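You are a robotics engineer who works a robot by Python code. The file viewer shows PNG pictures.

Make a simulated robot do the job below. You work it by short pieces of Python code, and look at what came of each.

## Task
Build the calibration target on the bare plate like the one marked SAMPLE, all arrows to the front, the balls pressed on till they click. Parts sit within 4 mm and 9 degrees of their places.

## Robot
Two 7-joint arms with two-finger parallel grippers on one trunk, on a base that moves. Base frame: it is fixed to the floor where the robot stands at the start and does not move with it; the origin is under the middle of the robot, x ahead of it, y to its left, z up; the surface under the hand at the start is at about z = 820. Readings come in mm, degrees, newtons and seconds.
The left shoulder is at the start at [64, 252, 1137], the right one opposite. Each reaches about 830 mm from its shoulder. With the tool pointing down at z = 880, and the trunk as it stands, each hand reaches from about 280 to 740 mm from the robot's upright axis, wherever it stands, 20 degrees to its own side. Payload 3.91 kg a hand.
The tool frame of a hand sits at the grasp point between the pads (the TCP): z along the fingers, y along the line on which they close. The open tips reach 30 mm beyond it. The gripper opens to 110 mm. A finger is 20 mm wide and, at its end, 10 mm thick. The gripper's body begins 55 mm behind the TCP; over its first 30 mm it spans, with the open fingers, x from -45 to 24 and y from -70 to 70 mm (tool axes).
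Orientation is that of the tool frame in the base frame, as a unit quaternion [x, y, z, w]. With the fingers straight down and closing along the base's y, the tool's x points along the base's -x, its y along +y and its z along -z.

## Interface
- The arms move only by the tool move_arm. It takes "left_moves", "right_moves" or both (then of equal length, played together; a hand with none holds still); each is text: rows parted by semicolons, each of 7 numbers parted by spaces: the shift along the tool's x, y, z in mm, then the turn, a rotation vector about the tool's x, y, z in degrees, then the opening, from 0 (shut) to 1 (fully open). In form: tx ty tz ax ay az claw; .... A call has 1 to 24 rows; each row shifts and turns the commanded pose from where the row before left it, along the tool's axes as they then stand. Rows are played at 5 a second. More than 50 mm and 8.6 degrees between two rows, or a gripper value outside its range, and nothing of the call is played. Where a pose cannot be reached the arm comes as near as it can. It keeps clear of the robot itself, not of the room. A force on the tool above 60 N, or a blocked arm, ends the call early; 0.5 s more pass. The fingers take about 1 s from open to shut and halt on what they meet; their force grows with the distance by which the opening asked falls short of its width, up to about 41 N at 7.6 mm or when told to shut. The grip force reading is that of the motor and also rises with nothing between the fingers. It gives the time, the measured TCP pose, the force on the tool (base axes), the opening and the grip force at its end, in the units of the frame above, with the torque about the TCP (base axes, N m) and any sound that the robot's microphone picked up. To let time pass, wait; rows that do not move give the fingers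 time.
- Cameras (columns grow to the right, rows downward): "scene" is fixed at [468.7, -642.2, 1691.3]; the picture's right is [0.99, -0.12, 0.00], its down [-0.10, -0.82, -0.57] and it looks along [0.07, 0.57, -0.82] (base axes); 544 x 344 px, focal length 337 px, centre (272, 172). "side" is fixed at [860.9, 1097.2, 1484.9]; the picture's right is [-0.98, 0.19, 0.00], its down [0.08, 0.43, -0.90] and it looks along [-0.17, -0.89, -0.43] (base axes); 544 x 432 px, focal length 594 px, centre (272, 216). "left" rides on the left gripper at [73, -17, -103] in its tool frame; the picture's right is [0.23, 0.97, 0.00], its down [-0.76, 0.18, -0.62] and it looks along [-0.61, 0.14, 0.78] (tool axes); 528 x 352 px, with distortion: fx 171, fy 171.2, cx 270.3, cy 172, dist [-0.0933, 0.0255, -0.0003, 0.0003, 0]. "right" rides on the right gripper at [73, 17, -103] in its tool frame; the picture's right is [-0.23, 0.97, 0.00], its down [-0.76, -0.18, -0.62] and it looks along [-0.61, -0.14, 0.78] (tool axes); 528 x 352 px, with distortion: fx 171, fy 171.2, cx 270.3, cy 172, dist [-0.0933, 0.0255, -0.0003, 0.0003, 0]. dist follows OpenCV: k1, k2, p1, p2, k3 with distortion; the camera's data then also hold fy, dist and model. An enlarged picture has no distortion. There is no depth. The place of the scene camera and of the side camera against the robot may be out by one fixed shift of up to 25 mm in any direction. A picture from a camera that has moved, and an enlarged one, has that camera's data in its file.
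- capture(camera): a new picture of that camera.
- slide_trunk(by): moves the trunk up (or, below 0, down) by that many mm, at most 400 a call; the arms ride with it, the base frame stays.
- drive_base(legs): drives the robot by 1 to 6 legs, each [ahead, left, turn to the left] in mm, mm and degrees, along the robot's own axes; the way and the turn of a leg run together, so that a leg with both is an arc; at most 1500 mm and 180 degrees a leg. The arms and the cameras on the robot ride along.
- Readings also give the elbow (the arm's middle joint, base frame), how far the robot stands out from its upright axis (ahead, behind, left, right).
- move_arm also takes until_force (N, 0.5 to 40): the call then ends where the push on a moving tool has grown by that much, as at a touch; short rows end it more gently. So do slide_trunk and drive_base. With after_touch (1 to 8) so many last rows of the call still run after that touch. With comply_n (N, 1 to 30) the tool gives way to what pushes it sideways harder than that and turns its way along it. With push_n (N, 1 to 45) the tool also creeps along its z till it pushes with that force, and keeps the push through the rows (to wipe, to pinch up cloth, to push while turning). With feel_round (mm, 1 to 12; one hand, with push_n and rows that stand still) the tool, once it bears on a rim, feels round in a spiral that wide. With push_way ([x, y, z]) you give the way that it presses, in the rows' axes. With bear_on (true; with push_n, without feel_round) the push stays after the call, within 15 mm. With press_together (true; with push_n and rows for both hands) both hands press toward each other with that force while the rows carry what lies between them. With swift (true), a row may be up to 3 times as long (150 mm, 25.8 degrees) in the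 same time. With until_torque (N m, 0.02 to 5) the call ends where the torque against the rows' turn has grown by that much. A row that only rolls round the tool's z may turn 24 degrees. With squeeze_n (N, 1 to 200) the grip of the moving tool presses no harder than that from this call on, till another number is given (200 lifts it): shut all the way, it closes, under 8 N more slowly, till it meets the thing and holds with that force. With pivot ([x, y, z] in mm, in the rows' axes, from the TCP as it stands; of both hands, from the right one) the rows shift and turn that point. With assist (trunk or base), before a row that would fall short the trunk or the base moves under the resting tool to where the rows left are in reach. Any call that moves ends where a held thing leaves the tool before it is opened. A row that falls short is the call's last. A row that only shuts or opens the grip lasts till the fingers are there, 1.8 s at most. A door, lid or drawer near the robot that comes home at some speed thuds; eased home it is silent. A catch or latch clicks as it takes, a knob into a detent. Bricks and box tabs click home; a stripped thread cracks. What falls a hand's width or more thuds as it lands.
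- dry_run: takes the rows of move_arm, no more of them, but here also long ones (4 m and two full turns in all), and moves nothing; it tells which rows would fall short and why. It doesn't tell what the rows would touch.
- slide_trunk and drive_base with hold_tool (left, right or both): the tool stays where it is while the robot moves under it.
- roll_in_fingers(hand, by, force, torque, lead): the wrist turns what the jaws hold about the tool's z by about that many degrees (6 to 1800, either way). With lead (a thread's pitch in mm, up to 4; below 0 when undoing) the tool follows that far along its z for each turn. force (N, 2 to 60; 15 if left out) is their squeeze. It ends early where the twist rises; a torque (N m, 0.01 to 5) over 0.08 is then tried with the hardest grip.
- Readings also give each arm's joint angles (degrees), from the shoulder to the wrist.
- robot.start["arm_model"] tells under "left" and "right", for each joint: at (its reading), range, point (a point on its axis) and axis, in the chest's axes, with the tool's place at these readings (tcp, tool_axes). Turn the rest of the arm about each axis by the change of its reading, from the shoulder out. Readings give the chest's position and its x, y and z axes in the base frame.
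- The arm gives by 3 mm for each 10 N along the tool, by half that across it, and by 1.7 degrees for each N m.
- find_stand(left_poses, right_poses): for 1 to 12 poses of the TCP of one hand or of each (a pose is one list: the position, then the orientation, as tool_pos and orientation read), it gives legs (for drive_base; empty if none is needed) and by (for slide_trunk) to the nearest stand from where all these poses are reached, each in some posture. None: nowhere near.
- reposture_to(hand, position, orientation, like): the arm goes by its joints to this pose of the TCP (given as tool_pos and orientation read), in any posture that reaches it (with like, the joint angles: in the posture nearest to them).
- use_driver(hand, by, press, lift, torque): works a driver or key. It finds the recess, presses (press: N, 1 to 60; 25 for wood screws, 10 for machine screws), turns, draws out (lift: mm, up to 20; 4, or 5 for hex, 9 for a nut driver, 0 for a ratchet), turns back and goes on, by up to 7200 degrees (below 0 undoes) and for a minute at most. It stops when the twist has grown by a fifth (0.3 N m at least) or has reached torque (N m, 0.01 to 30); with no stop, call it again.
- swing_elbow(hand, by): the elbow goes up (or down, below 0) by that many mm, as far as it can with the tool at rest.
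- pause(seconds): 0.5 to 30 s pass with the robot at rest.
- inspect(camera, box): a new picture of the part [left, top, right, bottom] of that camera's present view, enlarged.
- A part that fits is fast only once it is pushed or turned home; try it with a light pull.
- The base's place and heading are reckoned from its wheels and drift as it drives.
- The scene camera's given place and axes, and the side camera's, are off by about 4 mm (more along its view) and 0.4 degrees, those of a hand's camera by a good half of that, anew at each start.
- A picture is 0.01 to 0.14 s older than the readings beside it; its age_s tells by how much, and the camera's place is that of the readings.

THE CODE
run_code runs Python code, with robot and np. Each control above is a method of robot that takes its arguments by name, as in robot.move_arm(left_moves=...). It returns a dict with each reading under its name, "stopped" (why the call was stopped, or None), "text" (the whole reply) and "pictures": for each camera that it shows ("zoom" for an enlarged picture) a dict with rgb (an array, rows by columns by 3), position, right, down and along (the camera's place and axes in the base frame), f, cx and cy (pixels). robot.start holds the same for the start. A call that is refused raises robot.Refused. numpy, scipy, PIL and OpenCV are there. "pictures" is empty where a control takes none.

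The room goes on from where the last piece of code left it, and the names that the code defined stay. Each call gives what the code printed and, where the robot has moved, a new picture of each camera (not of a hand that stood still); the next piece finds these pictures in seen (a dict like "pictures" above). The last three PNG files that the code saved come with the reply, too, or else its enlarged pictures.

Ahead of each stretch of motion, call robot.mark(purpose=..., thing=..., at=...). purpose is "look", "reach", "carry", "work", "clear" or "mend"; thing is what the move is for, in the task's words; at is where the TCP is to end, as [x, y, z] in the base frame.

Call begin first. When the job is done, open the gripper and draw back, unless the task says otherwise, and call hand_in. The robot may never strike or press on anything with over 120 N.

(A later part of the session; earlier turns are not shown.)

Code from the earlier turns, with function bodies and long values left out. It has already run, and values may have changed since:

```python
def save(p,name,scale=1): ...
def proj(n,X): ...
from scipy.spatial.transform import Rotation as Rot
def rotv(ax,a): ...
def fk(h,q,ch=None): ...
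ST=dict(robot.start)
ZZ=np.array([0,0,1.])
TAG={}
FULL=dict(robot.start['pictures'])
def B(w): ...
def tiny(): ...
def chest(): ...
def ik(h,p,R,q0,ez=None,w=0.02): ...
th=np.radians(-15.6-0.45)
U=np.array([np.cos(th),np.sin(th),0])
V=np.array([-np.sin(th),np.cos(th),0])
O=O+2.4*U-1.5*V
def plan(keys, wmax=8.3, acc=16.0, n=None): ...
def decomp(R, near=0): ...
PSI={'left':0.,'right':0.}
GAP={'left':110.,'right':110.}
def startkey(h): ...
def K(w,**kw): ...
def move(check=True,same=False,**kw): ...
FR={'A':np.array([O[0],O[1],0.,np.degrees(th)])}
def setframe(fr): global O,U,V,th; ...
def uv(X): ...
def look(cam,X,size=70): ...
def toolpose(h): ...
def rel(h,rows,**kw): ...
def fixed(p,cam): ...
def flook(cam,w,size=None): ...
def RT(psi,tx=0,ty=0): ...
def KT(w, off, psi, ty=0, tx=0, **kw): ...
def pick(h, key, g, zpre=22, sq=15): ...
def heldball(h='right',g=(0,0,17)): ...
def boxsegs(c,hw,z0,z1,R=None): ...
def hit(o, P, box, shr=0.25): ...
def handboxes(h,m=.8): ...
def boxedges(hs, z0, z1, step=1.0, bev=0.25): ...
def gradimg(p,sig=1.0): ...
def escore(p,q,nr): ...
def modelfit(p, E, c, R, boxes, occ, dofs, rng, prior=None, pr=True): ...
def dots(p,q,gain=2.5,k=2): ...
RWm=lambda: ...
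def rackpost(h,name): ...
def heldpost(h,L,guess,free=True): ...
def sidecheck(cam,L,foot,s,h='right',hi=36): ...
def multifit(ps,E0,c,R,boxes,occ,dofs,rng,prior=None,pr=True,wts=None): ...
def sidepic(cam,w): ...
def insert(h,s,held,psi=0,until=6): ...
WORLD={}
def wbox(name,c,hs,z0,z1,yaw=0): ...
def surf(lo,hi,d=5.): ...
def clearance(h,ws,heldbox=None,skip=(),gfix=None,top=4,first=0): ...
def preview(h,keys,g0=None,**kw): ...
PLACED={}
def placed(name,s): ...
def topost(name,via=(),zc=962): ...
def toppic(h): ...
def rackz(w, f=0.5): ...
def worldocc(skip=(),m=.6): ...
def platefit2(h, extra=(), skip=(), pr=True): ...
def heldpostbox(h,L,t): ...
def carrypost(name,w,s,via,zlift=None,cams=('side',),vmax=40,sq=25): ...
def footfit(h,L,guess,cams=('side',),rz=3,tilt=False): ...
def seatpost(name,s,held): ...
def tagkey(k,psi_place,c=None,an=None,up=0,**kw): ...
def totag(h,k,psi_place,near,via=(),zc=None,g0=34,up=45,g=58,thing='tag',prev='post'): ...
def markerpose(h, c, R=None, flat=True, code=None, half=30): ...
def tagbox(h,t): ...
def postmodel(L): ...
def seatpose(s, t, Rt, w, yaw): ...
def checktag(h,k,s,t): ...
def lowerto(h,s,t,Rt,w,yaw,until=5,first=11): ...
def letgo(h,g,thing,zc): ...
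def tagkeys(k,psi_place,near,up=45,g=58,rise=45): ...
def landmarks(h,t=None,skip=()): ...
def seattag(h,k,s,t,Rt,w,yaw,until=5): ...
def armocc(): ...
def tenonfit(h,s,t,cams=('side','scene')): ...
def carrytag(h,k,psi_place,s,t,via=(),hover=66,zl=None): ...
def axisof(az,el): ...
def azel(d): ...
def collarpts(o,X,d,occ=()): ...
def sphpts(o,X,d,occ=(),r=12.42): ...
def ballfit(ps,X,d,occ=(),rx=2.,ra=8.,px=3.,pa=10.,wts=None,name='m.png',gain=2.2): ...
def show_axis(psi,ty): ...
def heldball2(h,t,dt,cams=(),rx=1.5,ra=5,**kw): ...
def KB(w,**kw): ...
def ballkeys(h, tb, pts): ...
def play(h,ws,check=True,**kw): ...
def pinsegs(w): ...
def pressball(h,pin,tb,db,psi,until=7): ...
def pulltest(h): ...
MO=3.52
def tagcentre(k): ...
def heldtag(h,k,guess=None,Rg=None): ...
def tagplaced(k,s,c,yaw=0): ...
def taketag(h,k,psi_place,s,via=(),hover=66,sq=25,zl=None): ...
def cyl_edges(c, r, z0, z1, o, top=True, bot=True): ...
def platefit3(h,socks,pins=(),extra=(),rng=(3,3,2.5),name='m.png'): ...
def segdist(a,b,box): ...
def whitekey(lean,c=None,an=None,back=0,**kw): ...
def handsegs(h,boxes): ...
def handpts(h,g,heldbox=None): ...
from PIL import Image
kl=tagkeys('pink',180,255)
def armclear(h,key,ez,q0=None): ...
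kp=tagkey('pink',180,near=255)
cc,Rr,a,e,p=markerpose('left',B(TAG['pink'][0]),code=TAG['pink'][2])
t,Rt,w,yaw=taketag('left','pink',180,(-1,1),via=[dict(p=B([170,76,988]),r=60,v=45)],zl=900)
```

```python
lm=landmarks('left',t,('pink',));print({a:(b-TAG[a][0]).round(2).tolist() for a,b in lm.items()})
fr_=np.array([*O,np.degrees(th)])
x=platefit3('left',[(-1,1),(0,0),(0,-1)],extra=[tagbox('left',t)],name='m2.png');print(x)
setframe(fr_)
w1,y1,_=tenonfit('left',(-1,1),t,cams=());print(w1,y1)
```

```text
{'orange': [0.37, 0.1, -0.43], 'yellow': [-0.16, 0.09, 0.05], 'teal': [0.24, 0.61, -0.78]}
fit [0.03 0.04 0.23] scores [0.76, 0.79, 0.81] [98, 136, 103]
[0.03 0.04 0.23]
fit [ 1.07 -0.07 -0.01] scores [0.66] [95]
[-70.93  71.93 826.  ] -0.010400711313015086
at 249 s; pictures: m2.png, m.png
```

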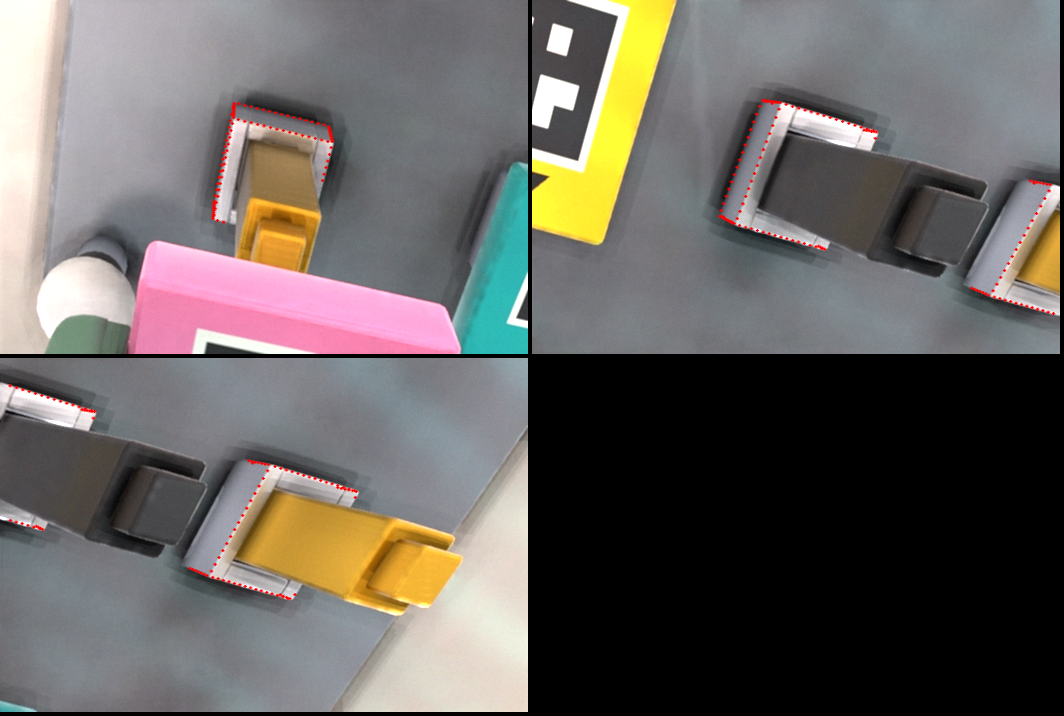

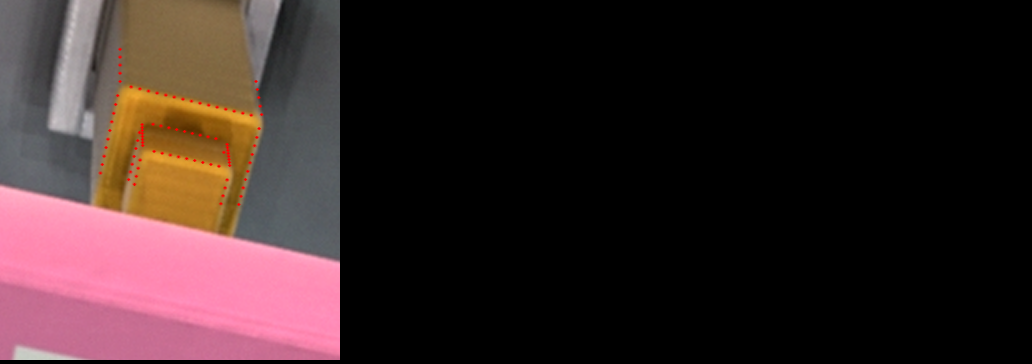

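```python
def seattag(h,k,s,t,Rt,w,yaw,until=5):
    lm=landmarks(h,t,(k,));print('marks',{a:b.round(2).tolist() for a,b in lm.items()})
    tp,tR=seatpose(s,t,Rt,w,yaw);psi,tx,ty=decomp(tR,PSI[h]);key=dict(psi=psi,tx=tx,ty=ty,g=0)
    r=move(check=False,**{h:[dict(key,p=tp+[0,0,32],r=15),dict(key,p=tp+[0,0,14],v=16)]});assert not r['stopped']
    t,Rt=heldtag(h,k,t);f0=np.array([*O,np.degrees(th)])
    l1=landmarks(h,t,(k,));d=[l1[a]-lm[a] for a in lm if a in l1];print('marks moved',np.round(d,2).tolist())
    try: platefit2(h,[tagbox(h,t)])
    except Exception as ex: print(ex)
    f1=np.array([*O,np.degrees(th)]);setframe(f0);dp=uv(f1[:3])-uv(f0[:3])
    if d:
        m=np.median(d,0)
        if np.linalg.norm((m-dp)[:2])<1: m=(m*len(d)+.7*dp)/(len(d)+.7)
    else: m=dp if np.linalg.norm(dp[:2])<1.5 else dp*0
    print('frame shift',m.round(2),'rims said',dp.round(2));assert np.linalg.norm(m[:2])<2.5
    setframe([*(O+m[0]*U+m[1]*V+m[2]*ZZ),np.degrees(th)])
    r=lowerto(h,s,t,Rt,w,yaw,until,first=11.3);return checktag(h,k,s,t)
def checktag(h,k,s,t):
    t2,Rt2=heldtag(h,k,t);p0,R0=toolpose(h);c=uv(p0+R0@t2);print('tag top at',c,'seat',826+PLACED[s]+15.9)
    return c
w=np.array([-71.15,71.92,826]);c=seattag('left','pink',(-1,1),t,Rt,w,0.);tiny()
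```

```text
marks {'orange': [-67.47, -71.53, 877.39], 'yellow': [4.42, 72.16, 877.56], 'teal': [-67.58, -0.46, 877.1]}
t 250.3 stop None pos [-70.2   71.1  932.96] F [-0.2, 0.5, 0.1] M [0.0, -0.02, -0.01] gap 43.6 24.1 q [127.5, 17.2, -100.9, 137.2, -88.3, 76.9, 118.4] elb [  44.  351. 1192.]
   | left joints allow a turn about the tool's z of: [290.0, -50.0]
tag top centre in tool [-0.01 -0.15 17.88] yaw [0.06] res 0.04 | free tilt [ 0.07  0.06 -0.03] 0.01
marks moved [[0.51, -0.18, 1.02], [0.7, -0.18, 1.45], [0.72, 0.0, 1.63]]
plate [ 0.53 -0.34  1.27 -0.06] [12.64  8.7 ] med 0.024 {(-1, -1): 10, (-1, 1): 18, (0, 0): 28}
frame shift [ 0.69 -0.18  1.41] rims said [ 0.6  -0.18  1.27]
shift [  0.21   0.65 -12.9 ]
t 252.4 stop None pos [-71.12  73.18 917.75] F [-0.9, -0.3, 2.5] M [0.01, 0.04, -0.04] gap 43.6 24.4 q [126.2, 16.5, -102.8, 137.1, -91.0, 76.8, 119.3] elb [  49.  347. 1181.]
   | left joints allow a turn about the tool's z of: [290.0, -50.0]
tag top centre in tool [-0.01 -0.15 17.88] yaw [0.05] res 0.05 | free tilt [ 0.07  0.08 -0.03] 0.02
tag top at [-72.28  71.53 901.23] seat 901.9
at 252 s; pictures: scene, left, side, none.png
```

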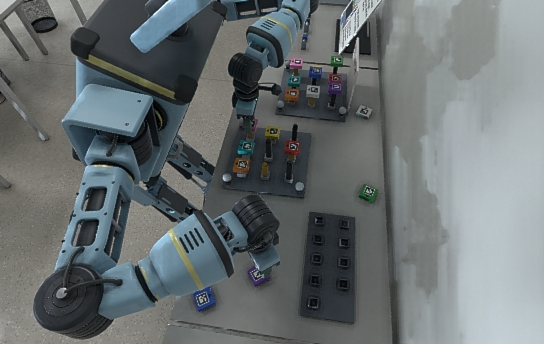

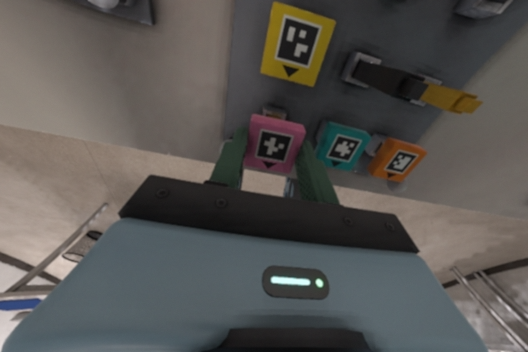

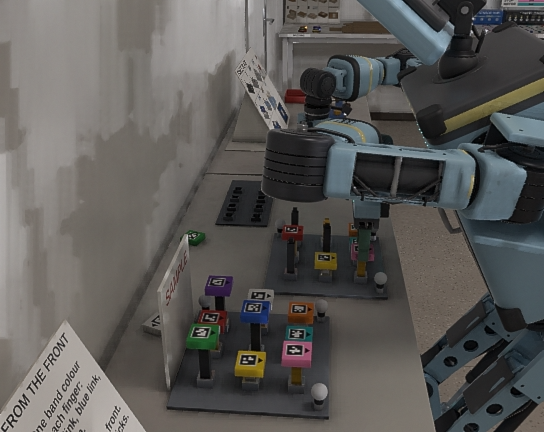

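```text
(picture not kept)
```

```python
kup=letgo('left',56,'pink tag',985)
cc,Rr,a,e,p=markerpose('left',B([c[0]+MO,c[1],c[2]]),code=TAG['pink'][2]);c=uv(cc+MO*Rr[:,0]);print(c,a,e)
lm=landmarks('left',None,('pink',));print({a_:(b-TAG[a_][0]).round(2).tolist() for a_,b in lm.items()})
tagplaced('pink',(-1,1),c,a[0]%360-180)
setframe(FR['B'])
def whitekey(lean,c=None,an=None,back=0,off=-7,side=0,**kw):
    c=tagcentre('white') if c is None else c;an=TAG['white'][1] if an is None else an;a=np.radians(an);l=np.radians(lean)
    tip=np.array([c[0]+off*np.cos(a)+side*np.sin(a),c[1]+off*np.sin(a)-side*np.cos(a),c[2]-13.6+10*np.sin(l)]);return KT(tip,[0,0,30+back],an,-lean,**kw)
def poseclear(h,key,g,skip=(),top=4,heldbox=None):
    R=RWm().T@RT(key['psi'],key['tx'],key['ty']);pp=uv(key['p']);out=[]
    for part,P in handpts(h,g,heldbox).items():
        Pw=pp+P@R.T
        for k,(c_,Rb,hs) in WORLD.items():
            if k in skip: continue
            d=np.abs((Pw-c_)@Rb)-hs;out.append((round(float((np.linalg.norm(np.maximum(d,0),axis=1)+np.minimum(d.max(1),0)).min()),1),part,k))
    return sorted(out)[:top]
for lean in(35,40,45):
    for off in(-7,-3,0,3):
        print(lean,off,poseclear('left',whitekey(lean,off=off,side=1),51,skip=('white','table')))
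tiny()
```

```text
[-72.95  71.55 900.74] [-179.95] 0.07126682560966913
{'orange': [-0.9, -0.49, -1.17], 'yellow': [-1.32, -0.51, -0.54]}
35 -7 [(2.1, 'body', 'sign'), (4.3, 'finger', 'sign'), (9.6, 'finger', 'sballb'), (11.5, 'body', 'sballb')]
35 -3 [(-1.6, 'body', 'sign'), (4.4, 'finger', 'sign'), (11.1, 'finger', 'sballb'), (11.5, 'body', 'sballb')]
35 0 [(-3.4, 'body', 'sign'), (4.3, 'finger', 'sign'), (11.5, 'body', 'sballb'), (12.2, 'finger', 'sballb')]
35 3 [(-3.6, 'body', 'sign'), (4.3, 'finger', 'sign'), (11.5, 'body', 'sballb'), (13.2, 'finger', 'sballb')]
40 -7 [(4.3, 'finger', 'sign'), (6.7, 'body', 'sballb'), (7.2, 'finger', 'sballb'), (8.7, 'body', 'sign')]
40 -3 [(4.3, 'finger', 'sign'), (5.0, 'body', 'sign'), (6.2, 'body', 'sballb'), (8.6, 'finger', 'sballb')]
40 0 [(2.2, 'body', 'sign'), (4.3, 'finger', 'sign'), (6.2, 'body', 'sballb'), (9.6, 'finger', 'sballb')]
40 3 [(-0.6, 'body', 'sign'), (4.3, 'finger', 'sign'), (6.2, 'body', 'sballb'), (10.7, 'finger', 'sballb')]
45 -7 [(4.4, 'finger', 'sballb'), (4.4, 'finger', 'sign'), (5.1, 'body', 'sballb'), (15.3, 'body', 'sign')]
45 -3 [(2.6, 'body', 'sballb'), (4.5, 'finger', 'sign'), (5.8, 'finger', 'sballb'), (11.4, 'body', 'sign')]
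45 0 [(0.4, 'body', 'sballb'), (4.4, 'finger', 'sign'), (6.9, 'finger', 'sballb'), (8.5, 'body', 'sign')]
45 3 [(0.4, 'body', 'sballb'), (4.4, 'finger', 'sign'), (5.7, 'body', 'sign'), (7.9, 'finger', 'sballb')]
at 253 s; pictures: scene, left, side, none.png
```

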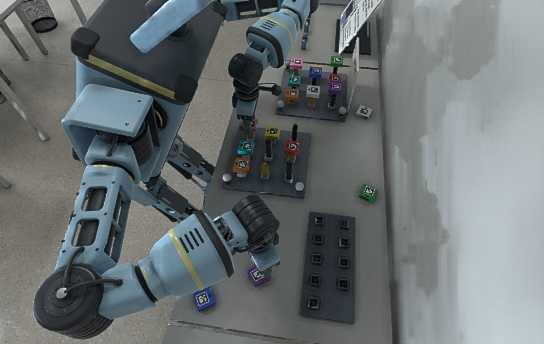

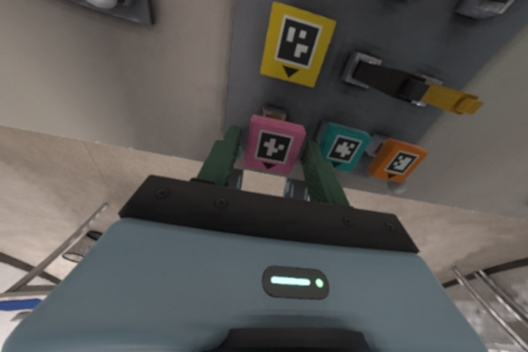

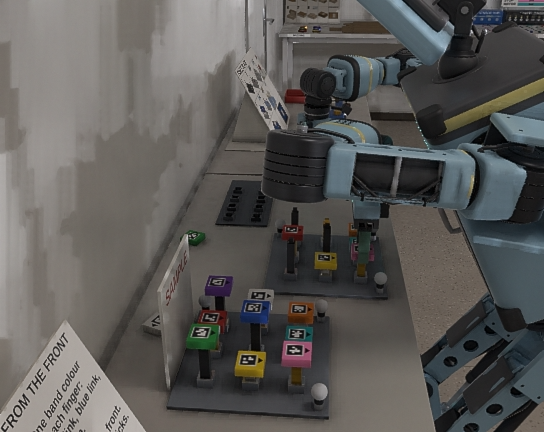

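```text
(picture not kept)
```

```python
tagplaced('pink',(-1,1),np.array([-71.85,72.05,901.6]))
def simarm(h,ws,q=None,boxes=('sign',)):
    q=np.array(ST[h+'_joint angles'] if q is None else q,float);out=[];ch=chest()
    for p,R,g in ws:
        for it in range(6):
            a,Ra,pts,axs=fk(h,q,ch)
            J=np.zeros((6,7))
            for j in range(7):
                dq=np.zeros(7);dq[j]=.01;a2,R2,_,_=fk(h,q+dq,ch)
                J[:3,j]=(a2-a)/.01;J[3:,j]=np.degrees(Rot.from_matrix(R2@Ra.T).as_rotvec())*3/.01
            e=np.r_[p-a,np.degrees(Rot.from_matrix(R@Ra.T).as_rotvec())*3]
            q=q+np.linalg.pinv(J)@e
        P=np.array([uv(x) for x in fk(h,q,ch)[2]]);out.append((q.round(0),P[3].round(0),P[5].round(0),round(segdist(P[3],P[5],WORLD['sign']))))
    return out
kw=whitekey(40,side=1,g=51);kw2=whitekey(40,side=1,back=75,g=51,v=30)
print(uv(kw['p']),uv(kw2['p']))
kl=[dict(kup,g=56),K([95,85,1000],r=70,v=45),dict(whitekey(40,side=1,back=125,g=51),r=30,v=45),kw2]
for k in kl: print(uv(k['p']))
ws=plan([startkey('left')]+kl+[kw])
for o in simarm('left',ws): print(o)
preview('left',kl,first=2);move(left=kl+[kw],check='only');
```

```text
[294.69 230.77 849.21] [277.06 185.9  906.66]
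[-72.5   71.25 985.73]
[  95.   85. 1000.]
[265.31 155.99 944.96]
[277.06 185.9  906.66]
(array([ 127.,   16., -102.,  137.,  -90.,   77.,  120.]), array([  49.,  345., 1186.]), array([ -72.,   70., 1116.]), 259)
(array([129.,  17., -98., 137., -85.,  78., 119.]), array([  46.,  349., 1201.]), array([ -72.,   70., 1140.]), 272)
(array([132.,  19., -94., 136., -79.,  80., 114.]), array([  39.,  358., 1219.]), array([ -63.,   71., 1172.]), 289)
(array([131.,  21., -93., 131., -76.,  82.,  99.]), array([  38.,  370., 1212.]), array([ -31.,   71., 1178.]), 285)
(array([130.,  22., -93., 125., -74.,  85.,  86.]), array([  38.,  375., 1204.]), array([   1.,   69., 1179.]), 279)
(array([129.,  21., -93., 119., -72.,  89.,  72.]), array([  40.,  373., 1198.]), array([  33.,   65., 1180.]), 271)
(array([128.,  20., -93., 113., -71.,  93.,  60.]), array([  43.,  367., 1194.]), array([  63.,   59., 1181.]), 259)
(array([127.,  18., -94., 106., -70.,  97.,  48.]), array([  46.,  358., 1191.]), array([  91.,   52., 1180.]), 247)
(array([127.,  16., -94., 100., -71., 101.,  36.]), array([  49.,  347., 1188.]), array([ 117.,   46., 1176.]), 237)
(array([126.,  14., -95.,  94., -73., 104.,  25.]), array([  51.,  335., 1186.]), array([ 140.,   40., 1171.]), 228)
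(array([126.,  12., -97.,  89., -76., 107.,  13.]), array([  53.,  324., 1184.]), array([ 159.,   34., 1164.]), 220)
(array([126.,  11., -99.,  85., -80., 109.,   2.]), array([  55.,  313., 1182.]), array([ 175.,   31., 1154.]), 213)
(array([ 126.,    9., -101.,   81.,  -84.,  110.,   -9.]), array([  56.,  305., 1180.]), array([ 188.,   29., 1143.]), 206)
(array([ 126.,    8., -103.,   78.,  -89.,  109.,  -19.]), array([  56.,  298., 1179.]), array([ 198.,   28., 1132.]), 199)
(array([ 126.,    7., -106.,   76.,  -93.,  108.,  -29.]), array([  57.,  293., 1177.]), array([ 206.,   29., 1120.]), 193)
(array([ 126.,    7., -108.,   74.,  -98.,  105.,  -37.]), array([  57.,  291., 1176.]), array([ 212.,   33., 1108.]), 186)
(array([ 126.,    7., -111.,   74., -103.,  102.,  -44.]), array([  57.,  292., 1174.]), array([ 216.,   40., 1093.]), 176)
(array([ 124.,    8., -113.,   73., -106.,   98.,  -48.]), array([  58.,  298., 1165.]), array([ 226.,   56., 1073.]), 156)
(array([ 122.,    9., -115.,   72., -108.,   95.,  -48.]), array([  58.,  308., 1151.]), array([ 234.,   76., 1047.]), 131)
(array([ 119.,   11., -117.,   70., -110.,   92.,  -49.]), array([  58.,  316., 1135.]), array([ 243.,   98., 1019.]), 103)
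(array([ 118.,   11., -117.,   68., -111.,   89.,  -50.]), array([  57.,  321., 1125.]), array([ 248.,  112., 1001.]), 87)
(array([ 117.,   12., -118.,   67., -112.,   88.,  -51.]), array([  57.,  322., 1121.]), array([250., 117., 995.]), 82)
clear 20 rows [(14.9, ('finger', 'sballb'), 19), (18.3, ('finger', 'sign'), 19), (28.8, ('finger', 'pink'), 2), (39.8, ('finger', 'S_purple'), 19)]
22 rows: every row is in reach
at 253 s; pictures: scene, side
```

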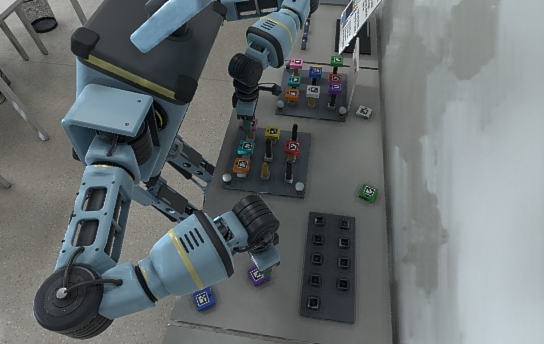

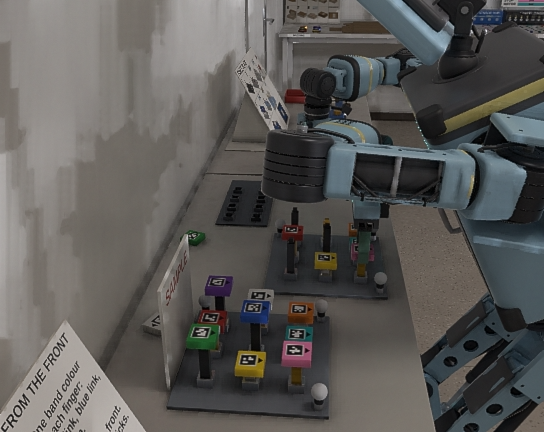

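```python
kl=[dict(kup,g=56),K([100,88,1000],r=70,v=45,psi=118,ty=-14),dict(whitekey(40,side=1,back=125,g=51),r=30,v=45),kw2]
ws=plan([startkey('left')]+kl+[kw]);o=simarm('left',ws);print(max(x[0][5] for x in o),o[-1])
c_=preview('left',kl,first=2);assert c_>10
robot.mark(purpose='reach',thing='white tag',at=kw['p'].tolist())
r=move(left=kl)
cc,Rr,a,e,p=markerpose('left',B(TAG['white'][0]),code=TAG['white'][2]);print(uv(cc),a,e)
save(p,'m.png')
Image.fromarray(FULL['left']['rgb']).resize((1056,704),Image.LANCZOS).save('l.png')
```

```text
107.0 (array([ 117.,   12., -118.,   67., -112.,   88.,  -51.]), array([  57.,  322., 1122.]), array([250., 117., 995.]), 82)
clear 20 rows [(14.9, ('finger', 'sballb'), 19), (18.3, ('finger', 'sign'), 19), (29.1, ('finger', 'pink'), 2), (39.8, ('finger', 'S_purple'), 19)]
t 257.4 stop None pos [279.2  186.53 906.08] F [-0.1, 0.5, -0.7] M [0.0, -0.03, 0.01] gap 51.8 0.1 q [125.9, 7.5, -119.9, 71.7, -102.5, 92.1, -47.8] elb [  58.  297. 1167.]
   | left joints allow a turn about the tool's z of: [120.0, -230.0]
[302.95 250.98 833.03] [68.47] 0.1666395150907647
at 257 s; pictures: scene, left, side, m.png, l.png
```

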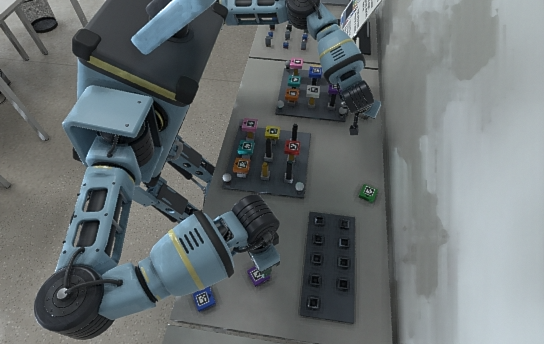

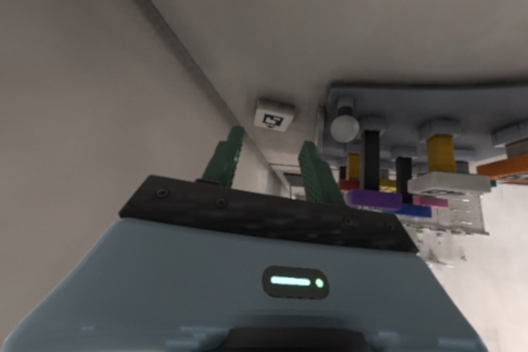

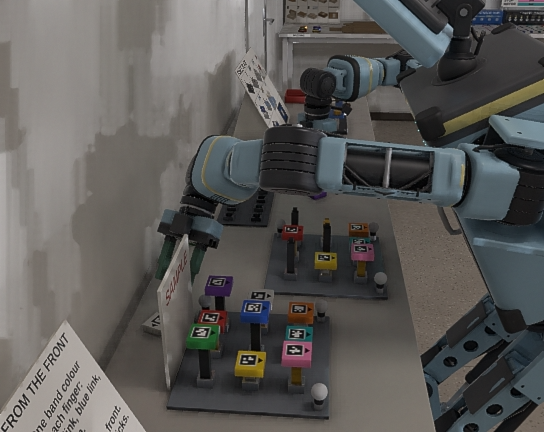

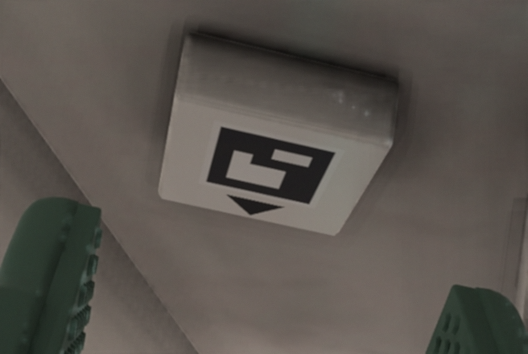

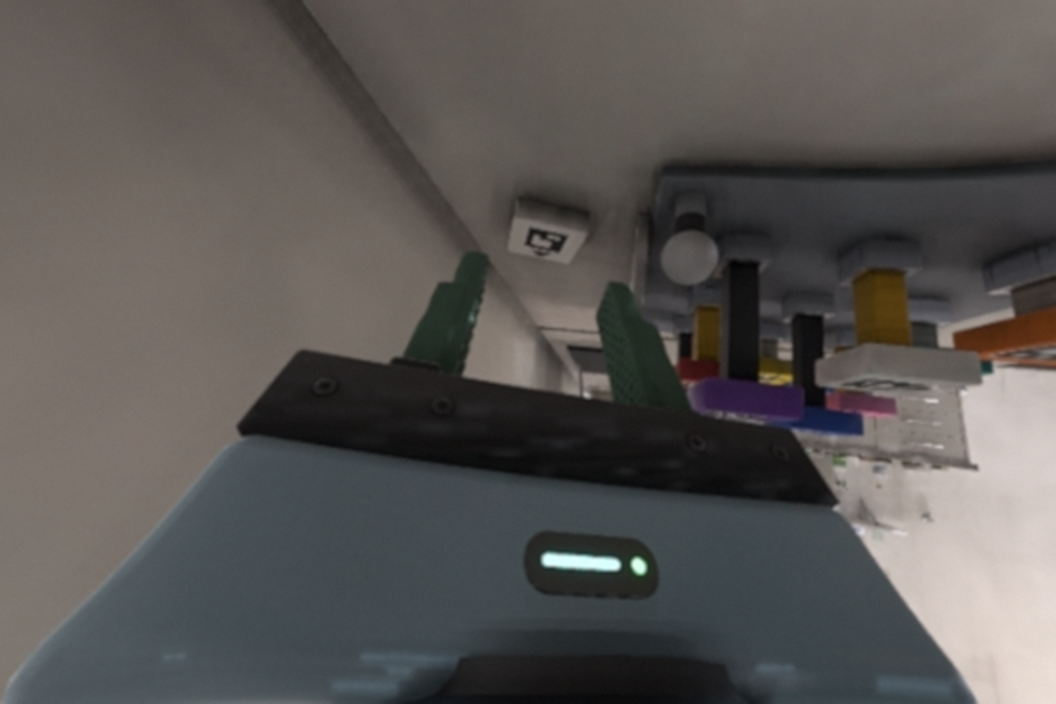

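```python
import cv2
def boxlines(b):
    c_,Rb,hs=b;C=np.array([[x,y,z] for x in(-1,1) for y in(-1,1) for z in(-1,1)])
    return [(c_+Rb@(C[i]*hs),c_+Rb@(C[j]*hs)) for i in range(8) for j in range(i) if np.abs(C[i]-C[j]).sum()==2]
def overlay(p,names,k=2,extra=()):
    im=cv2.resize(np.ascontiguousarray(p['rgb']),None,fx=k,fy=k,interpolation=cv2.INTER_CUBIC)
    for n in names:
        for a,b in boxlines(WORLD[n]):
            P=np.array([B(a+(b-a)*f) for f in np.linspace(0,1,40)]);q=(proj(p,P)+0)*k
            for x in q: cv2.circle(im,(int(x[0]),int(x[1])),1,(255,0,0),-1)
    for P in extra:
        for x in proj(p,P)*k: cv2.circle(im,(int(x[0]),int(x[1])),1,(0,255,0),-1)
    return im
p=look('left',B([243,241,850]),110);Image.fromarray(overlay(p,['sign','sballb'])).save('a.png')
p=flook('scene',[260,220,930],260);Image.fromarray(overlay(p,['sign'])).save('b.png')
p=flook('side',[260,220,950],300);Image.fromarray(overlay(p,['sign'])).save('c.png')
print(WORLD['sballb'],WORLD['splate'])
```

```text
(array([222.3, 218. , 848.5]), array([[1., 0., 0.],
       [0., 1., 0.],
       [0., 0., 1.]]), array([12. , 12. , 22.5])) (array([114.3 , 330.  , 822.25]), array([[1., 0., 0.],
       [0., 1., 0.],
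       [0., 0., 1.]]), array([124.  , 128.  ,   3.75]))
at 257 s; pictures: a.png, b.png, c.png
```

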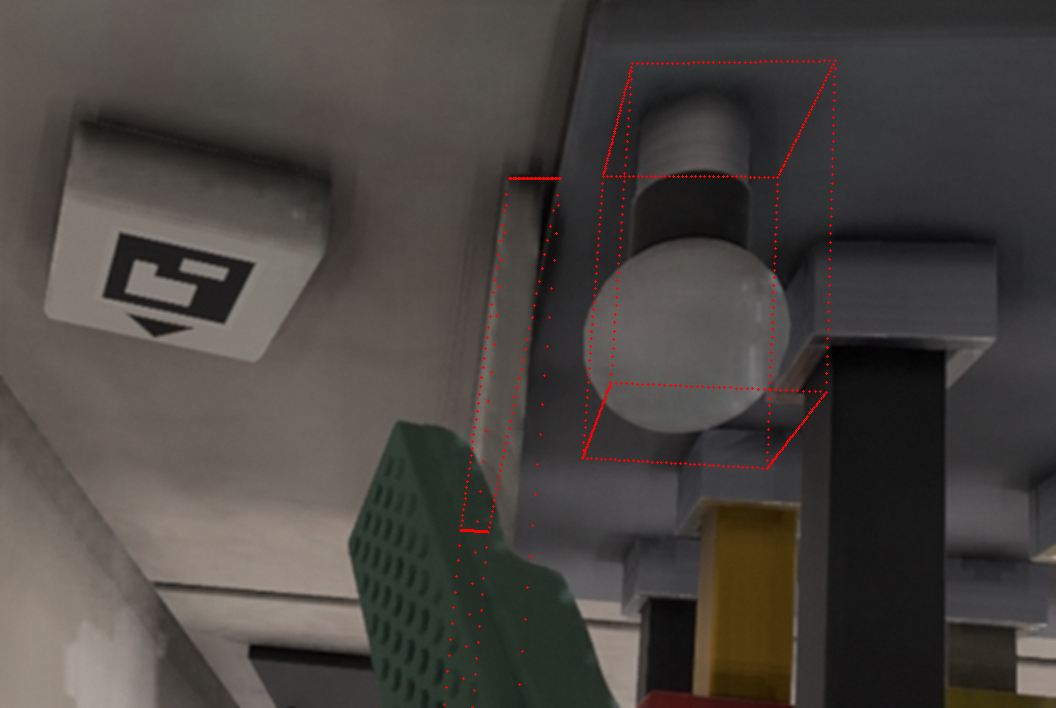

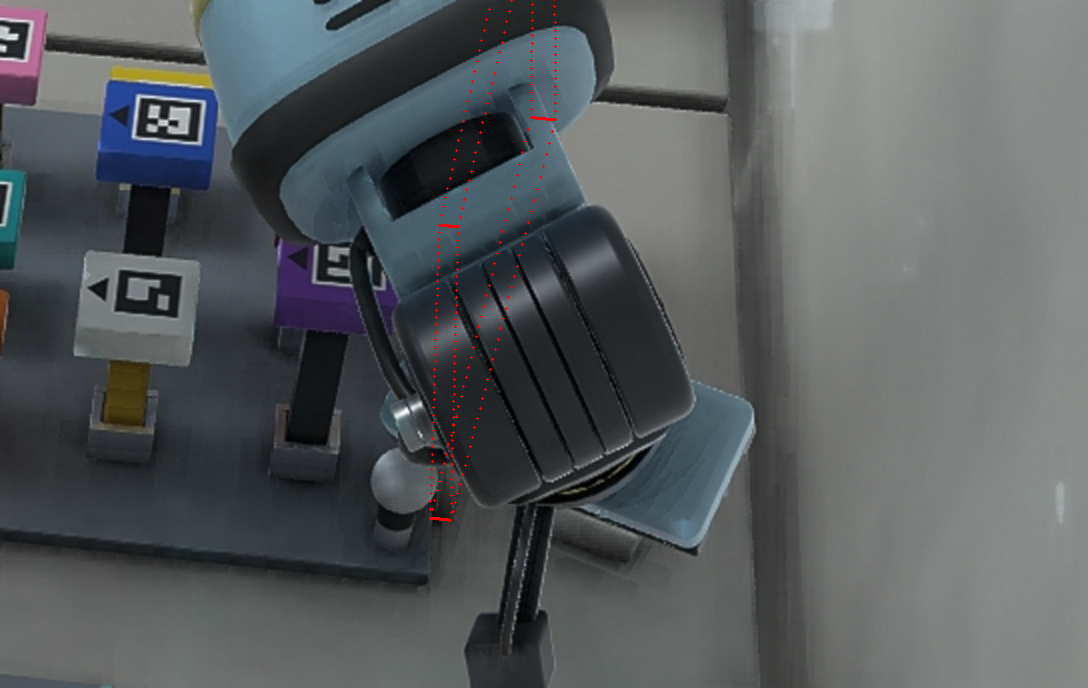

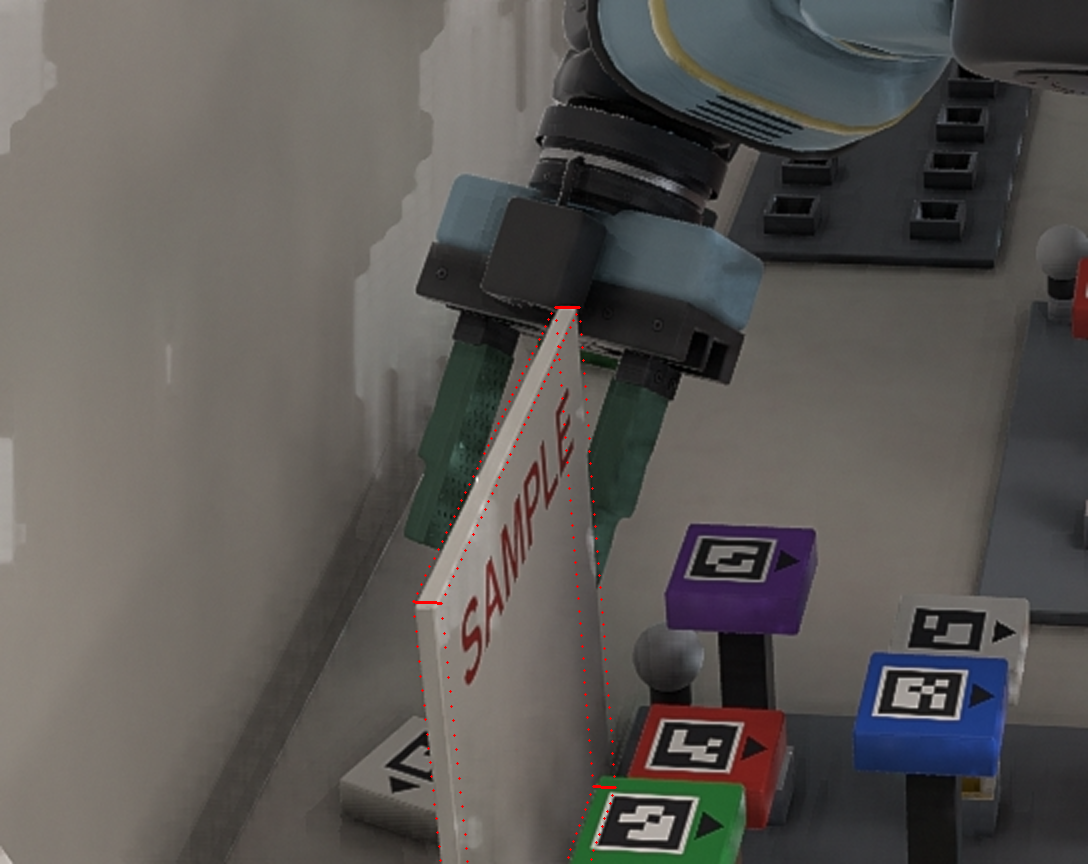

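```python
cw=uv(cc+MO*Rr[:,0]);aw=a[0];print(cw,aw)
WORLD['sign']=(WORLD['sign'][0]+[1.,0,0],*WORLD['sign'][1:])
k1_=whitekey(40,c=cw,an=aw,side=1.3,back=22,g=51,v=25)
preview('left',[k1_,whitekey(40,c=cw,an=aw,side=1.3,g=51)],skip=('table',),top=6)
r=move(left=[k1_],until_force=6)
cc,Rr,a,e,p=markerpose('left',B(TAG['white'][0]),code=TAG['white'][2]);print(uv(cc),a,e)
Image.fromarray(FULL['left']['rgb']).resize((1056,704),Image.LANCZOS).save('l.png')
p=flook('side',[260,220,950],300);Image.fromarray(overlay(p,[])).save('c.png')
p=look('left',B([275,241,840]),120);Image.fromarray(overlay(p,['sign','sballb'])).save('a.png')
q=ST['left_joint angles'];P=np.array([uv(x) for x in fk('left',q,chest())[2]]);print(P[3],P[5],segdist(P[3],P[5],WORLD['sign']))
```

```text
[304.24 254.25 833.03] 68.46636340273943
clear 5 rows [(0.8, ('finger', 'white'), 3), (5.0, ('finger', 'sign'), 4), (6.9, ('body', 'sballb'), 4), (8.1, ('finger', 'sballb'), 3), (9.9, ('body', 'sign'), 4), (18.7, ('finger', 'splate'), 4)]
t 259.9 stop None pos [289.97 216.6  865.98] F [0.1, -0.7, 0.3] M [0.02, -0.02, -0.03] gap 51.8 0.1 q [122.1, 9.5, -122.3, 69.5, -105.9, 87.5, -48.4] elb [  60.  311. 1143.]
   | left joints allow a turn about the tool's z of: [120.0, -240.0]
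[302.38 250.86 833.91] [68.46] 0.23838666529272245
[  59.52  309.78 1143.31] [ 245.47  102.15 1010.65] 100.72033418478186
at 260 s; pictures: scene, left, side, l.png, c.png, a.png
```

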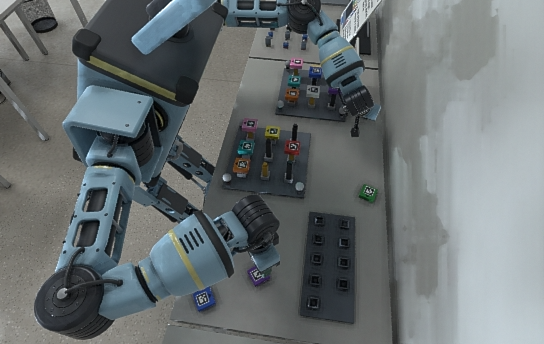

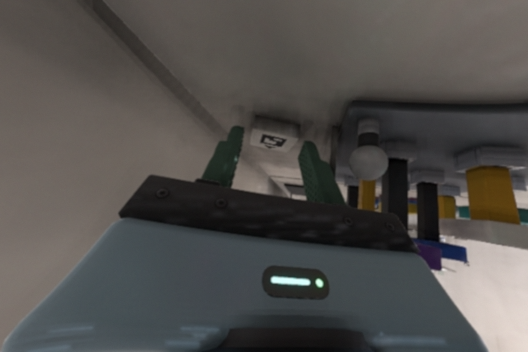

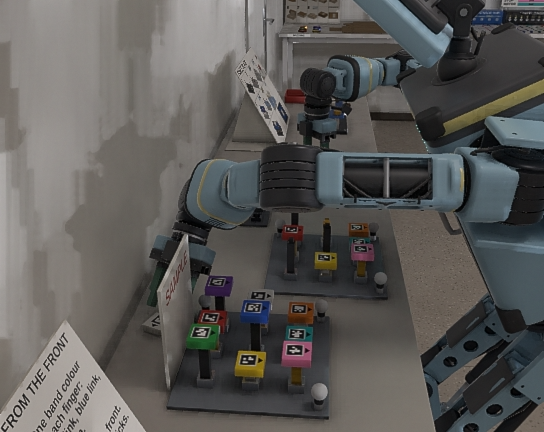

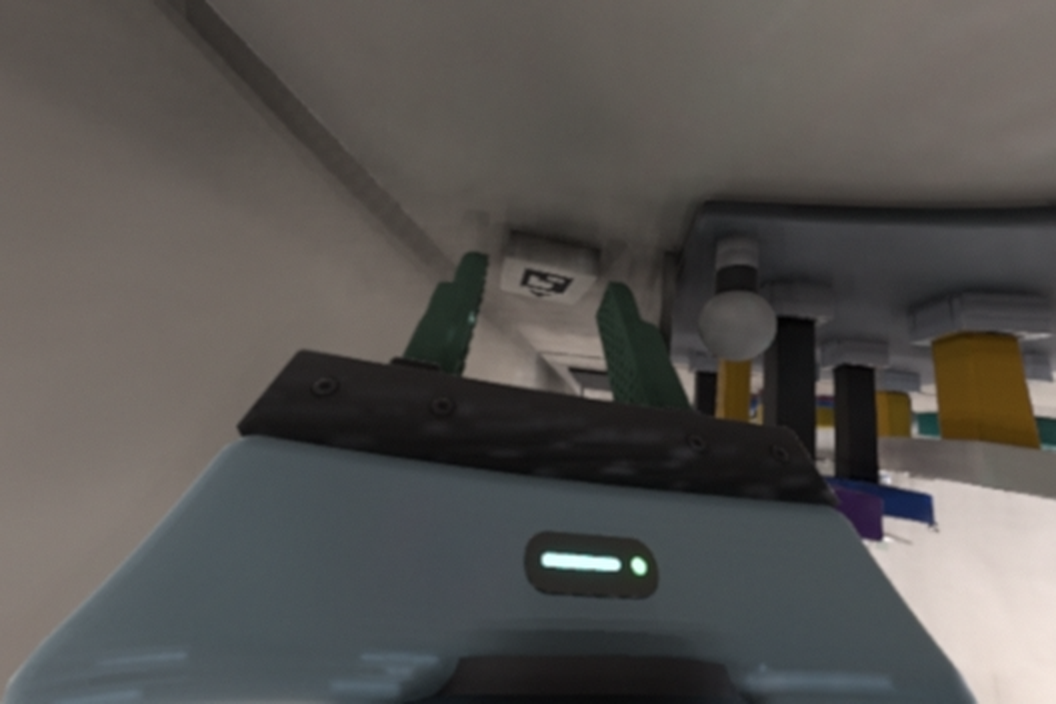

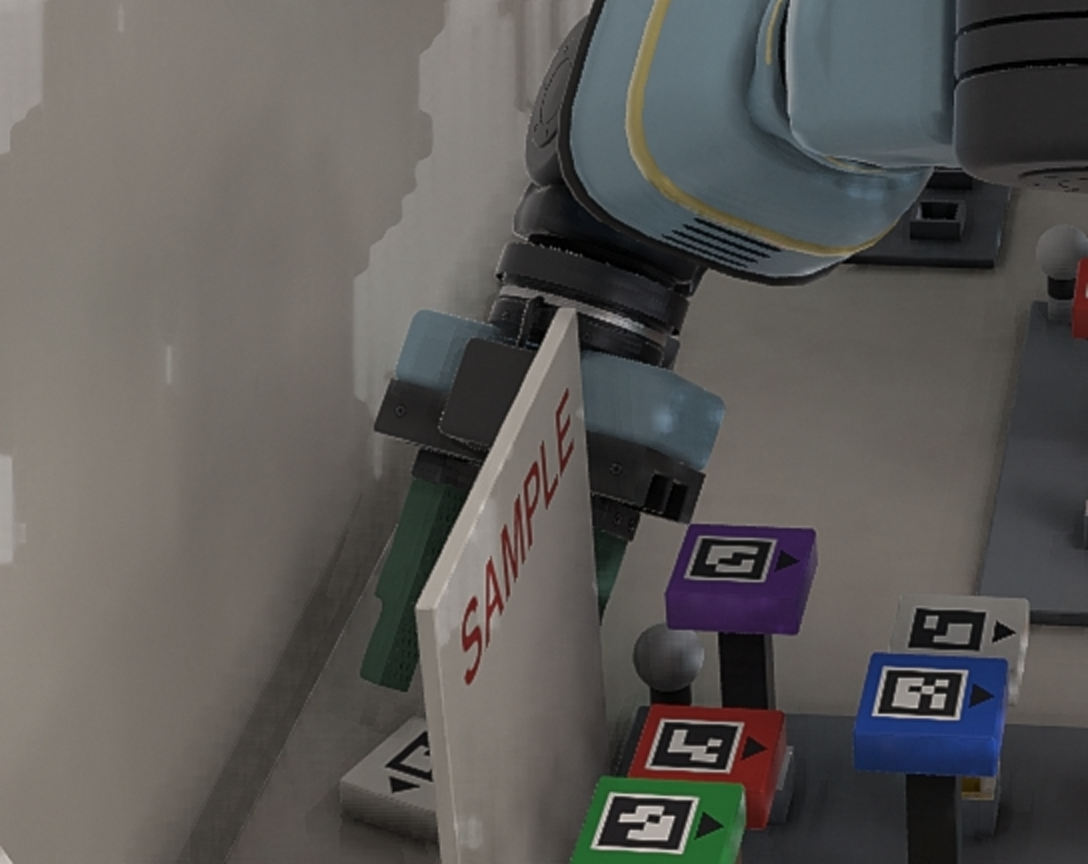

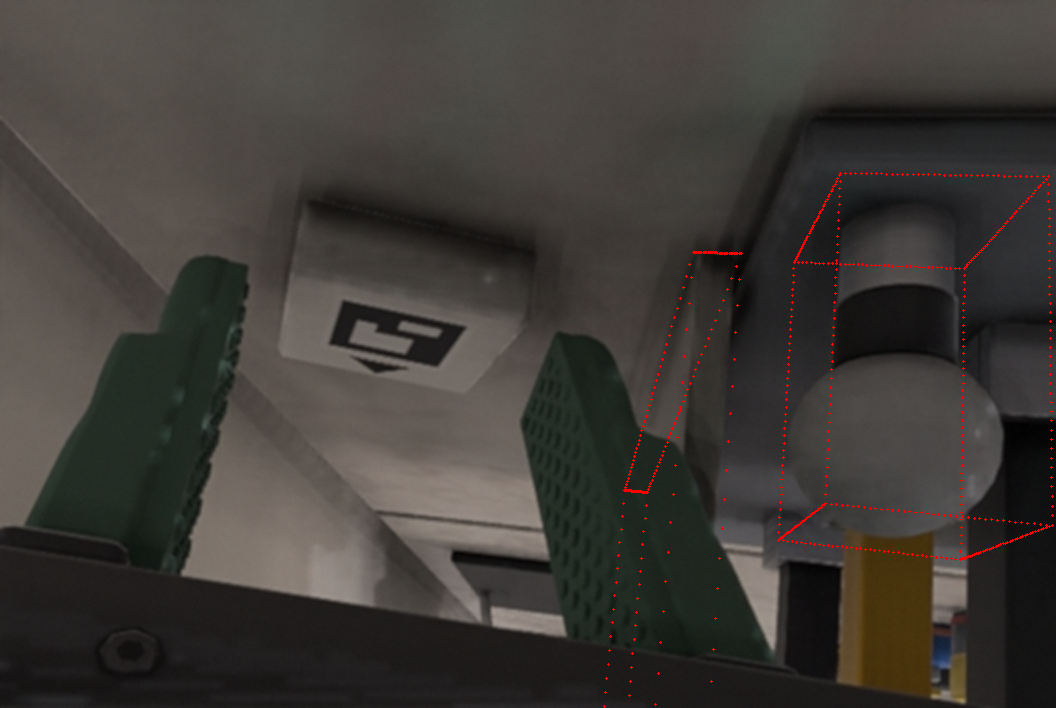

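```python
cw=uv(cc+MO*Rr[:,0]);aw=a[0];cw[2]=min(cw[2],833.7);print(cw,aw)
kw=whitekey(40,c=cw,an=aw,side=.7,g=51,v=14)
r=move(left=[kw],until_force=5,check=False);assert not r['stopped']
r=rel('left','0 0 0 0 0 0 0; 0 0 0 0 0 0 0',squeeze_n=25);GAP['left']=0
Rg=RT(aw,0,-40).T@RWm()@rotv(ZZ,np.radians(aw));p0,R0=toolpose('left');tg=R0.T@(B(cw)-p0);print(tg)
t,Rt=heldtag('left','white',tg,Rg)
Image.fromarray(FULL['left']['rgb']).resize((1056,704),Image.LANCZOS).save('l.png')
p=look('left',p0+R0@t,70);save(p,'m.png')
```

```text
[303.68 254.14 833.7 ] 68.45972938349752
t 261.2 stop None pos [293.41 228.84 849.08] F [-0.4, -0.3, -0.1] M [0.0, 0.0, 0.02] gap 51.8 0.1 q [120.5, 10.3, -123.2, 68.2, -107.0, 85.7, -49.5] elb [  59.  314. 1134.]
   | left joints allow a turn about the tool's z of: [120.0, -230.0]
t 262.0 stop None pos [293.5  228.55 849.18] F [0.9, -0.2, 0.4] M [0.05, 0.03, 0.03] gap 43.2 23.6 q [120.5, 10.3, -123.2, 68.2, -107.0, 85.7, -49.5] elb [  60.  315. 1136.]
   | left joints allow a turn about the tool's z of: [120.0, -230.0]
[-9.55 -0.03 29.54]
tag top centre in tool [-10.01  -0.05  29.65] yaw [ 0.32 -0.12  0.26] res 0.02 | free tilt [ 0.33 -0.11  0.26] 0.02
at 262 s; pictures: scene, left, side, l.png, m.png
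```

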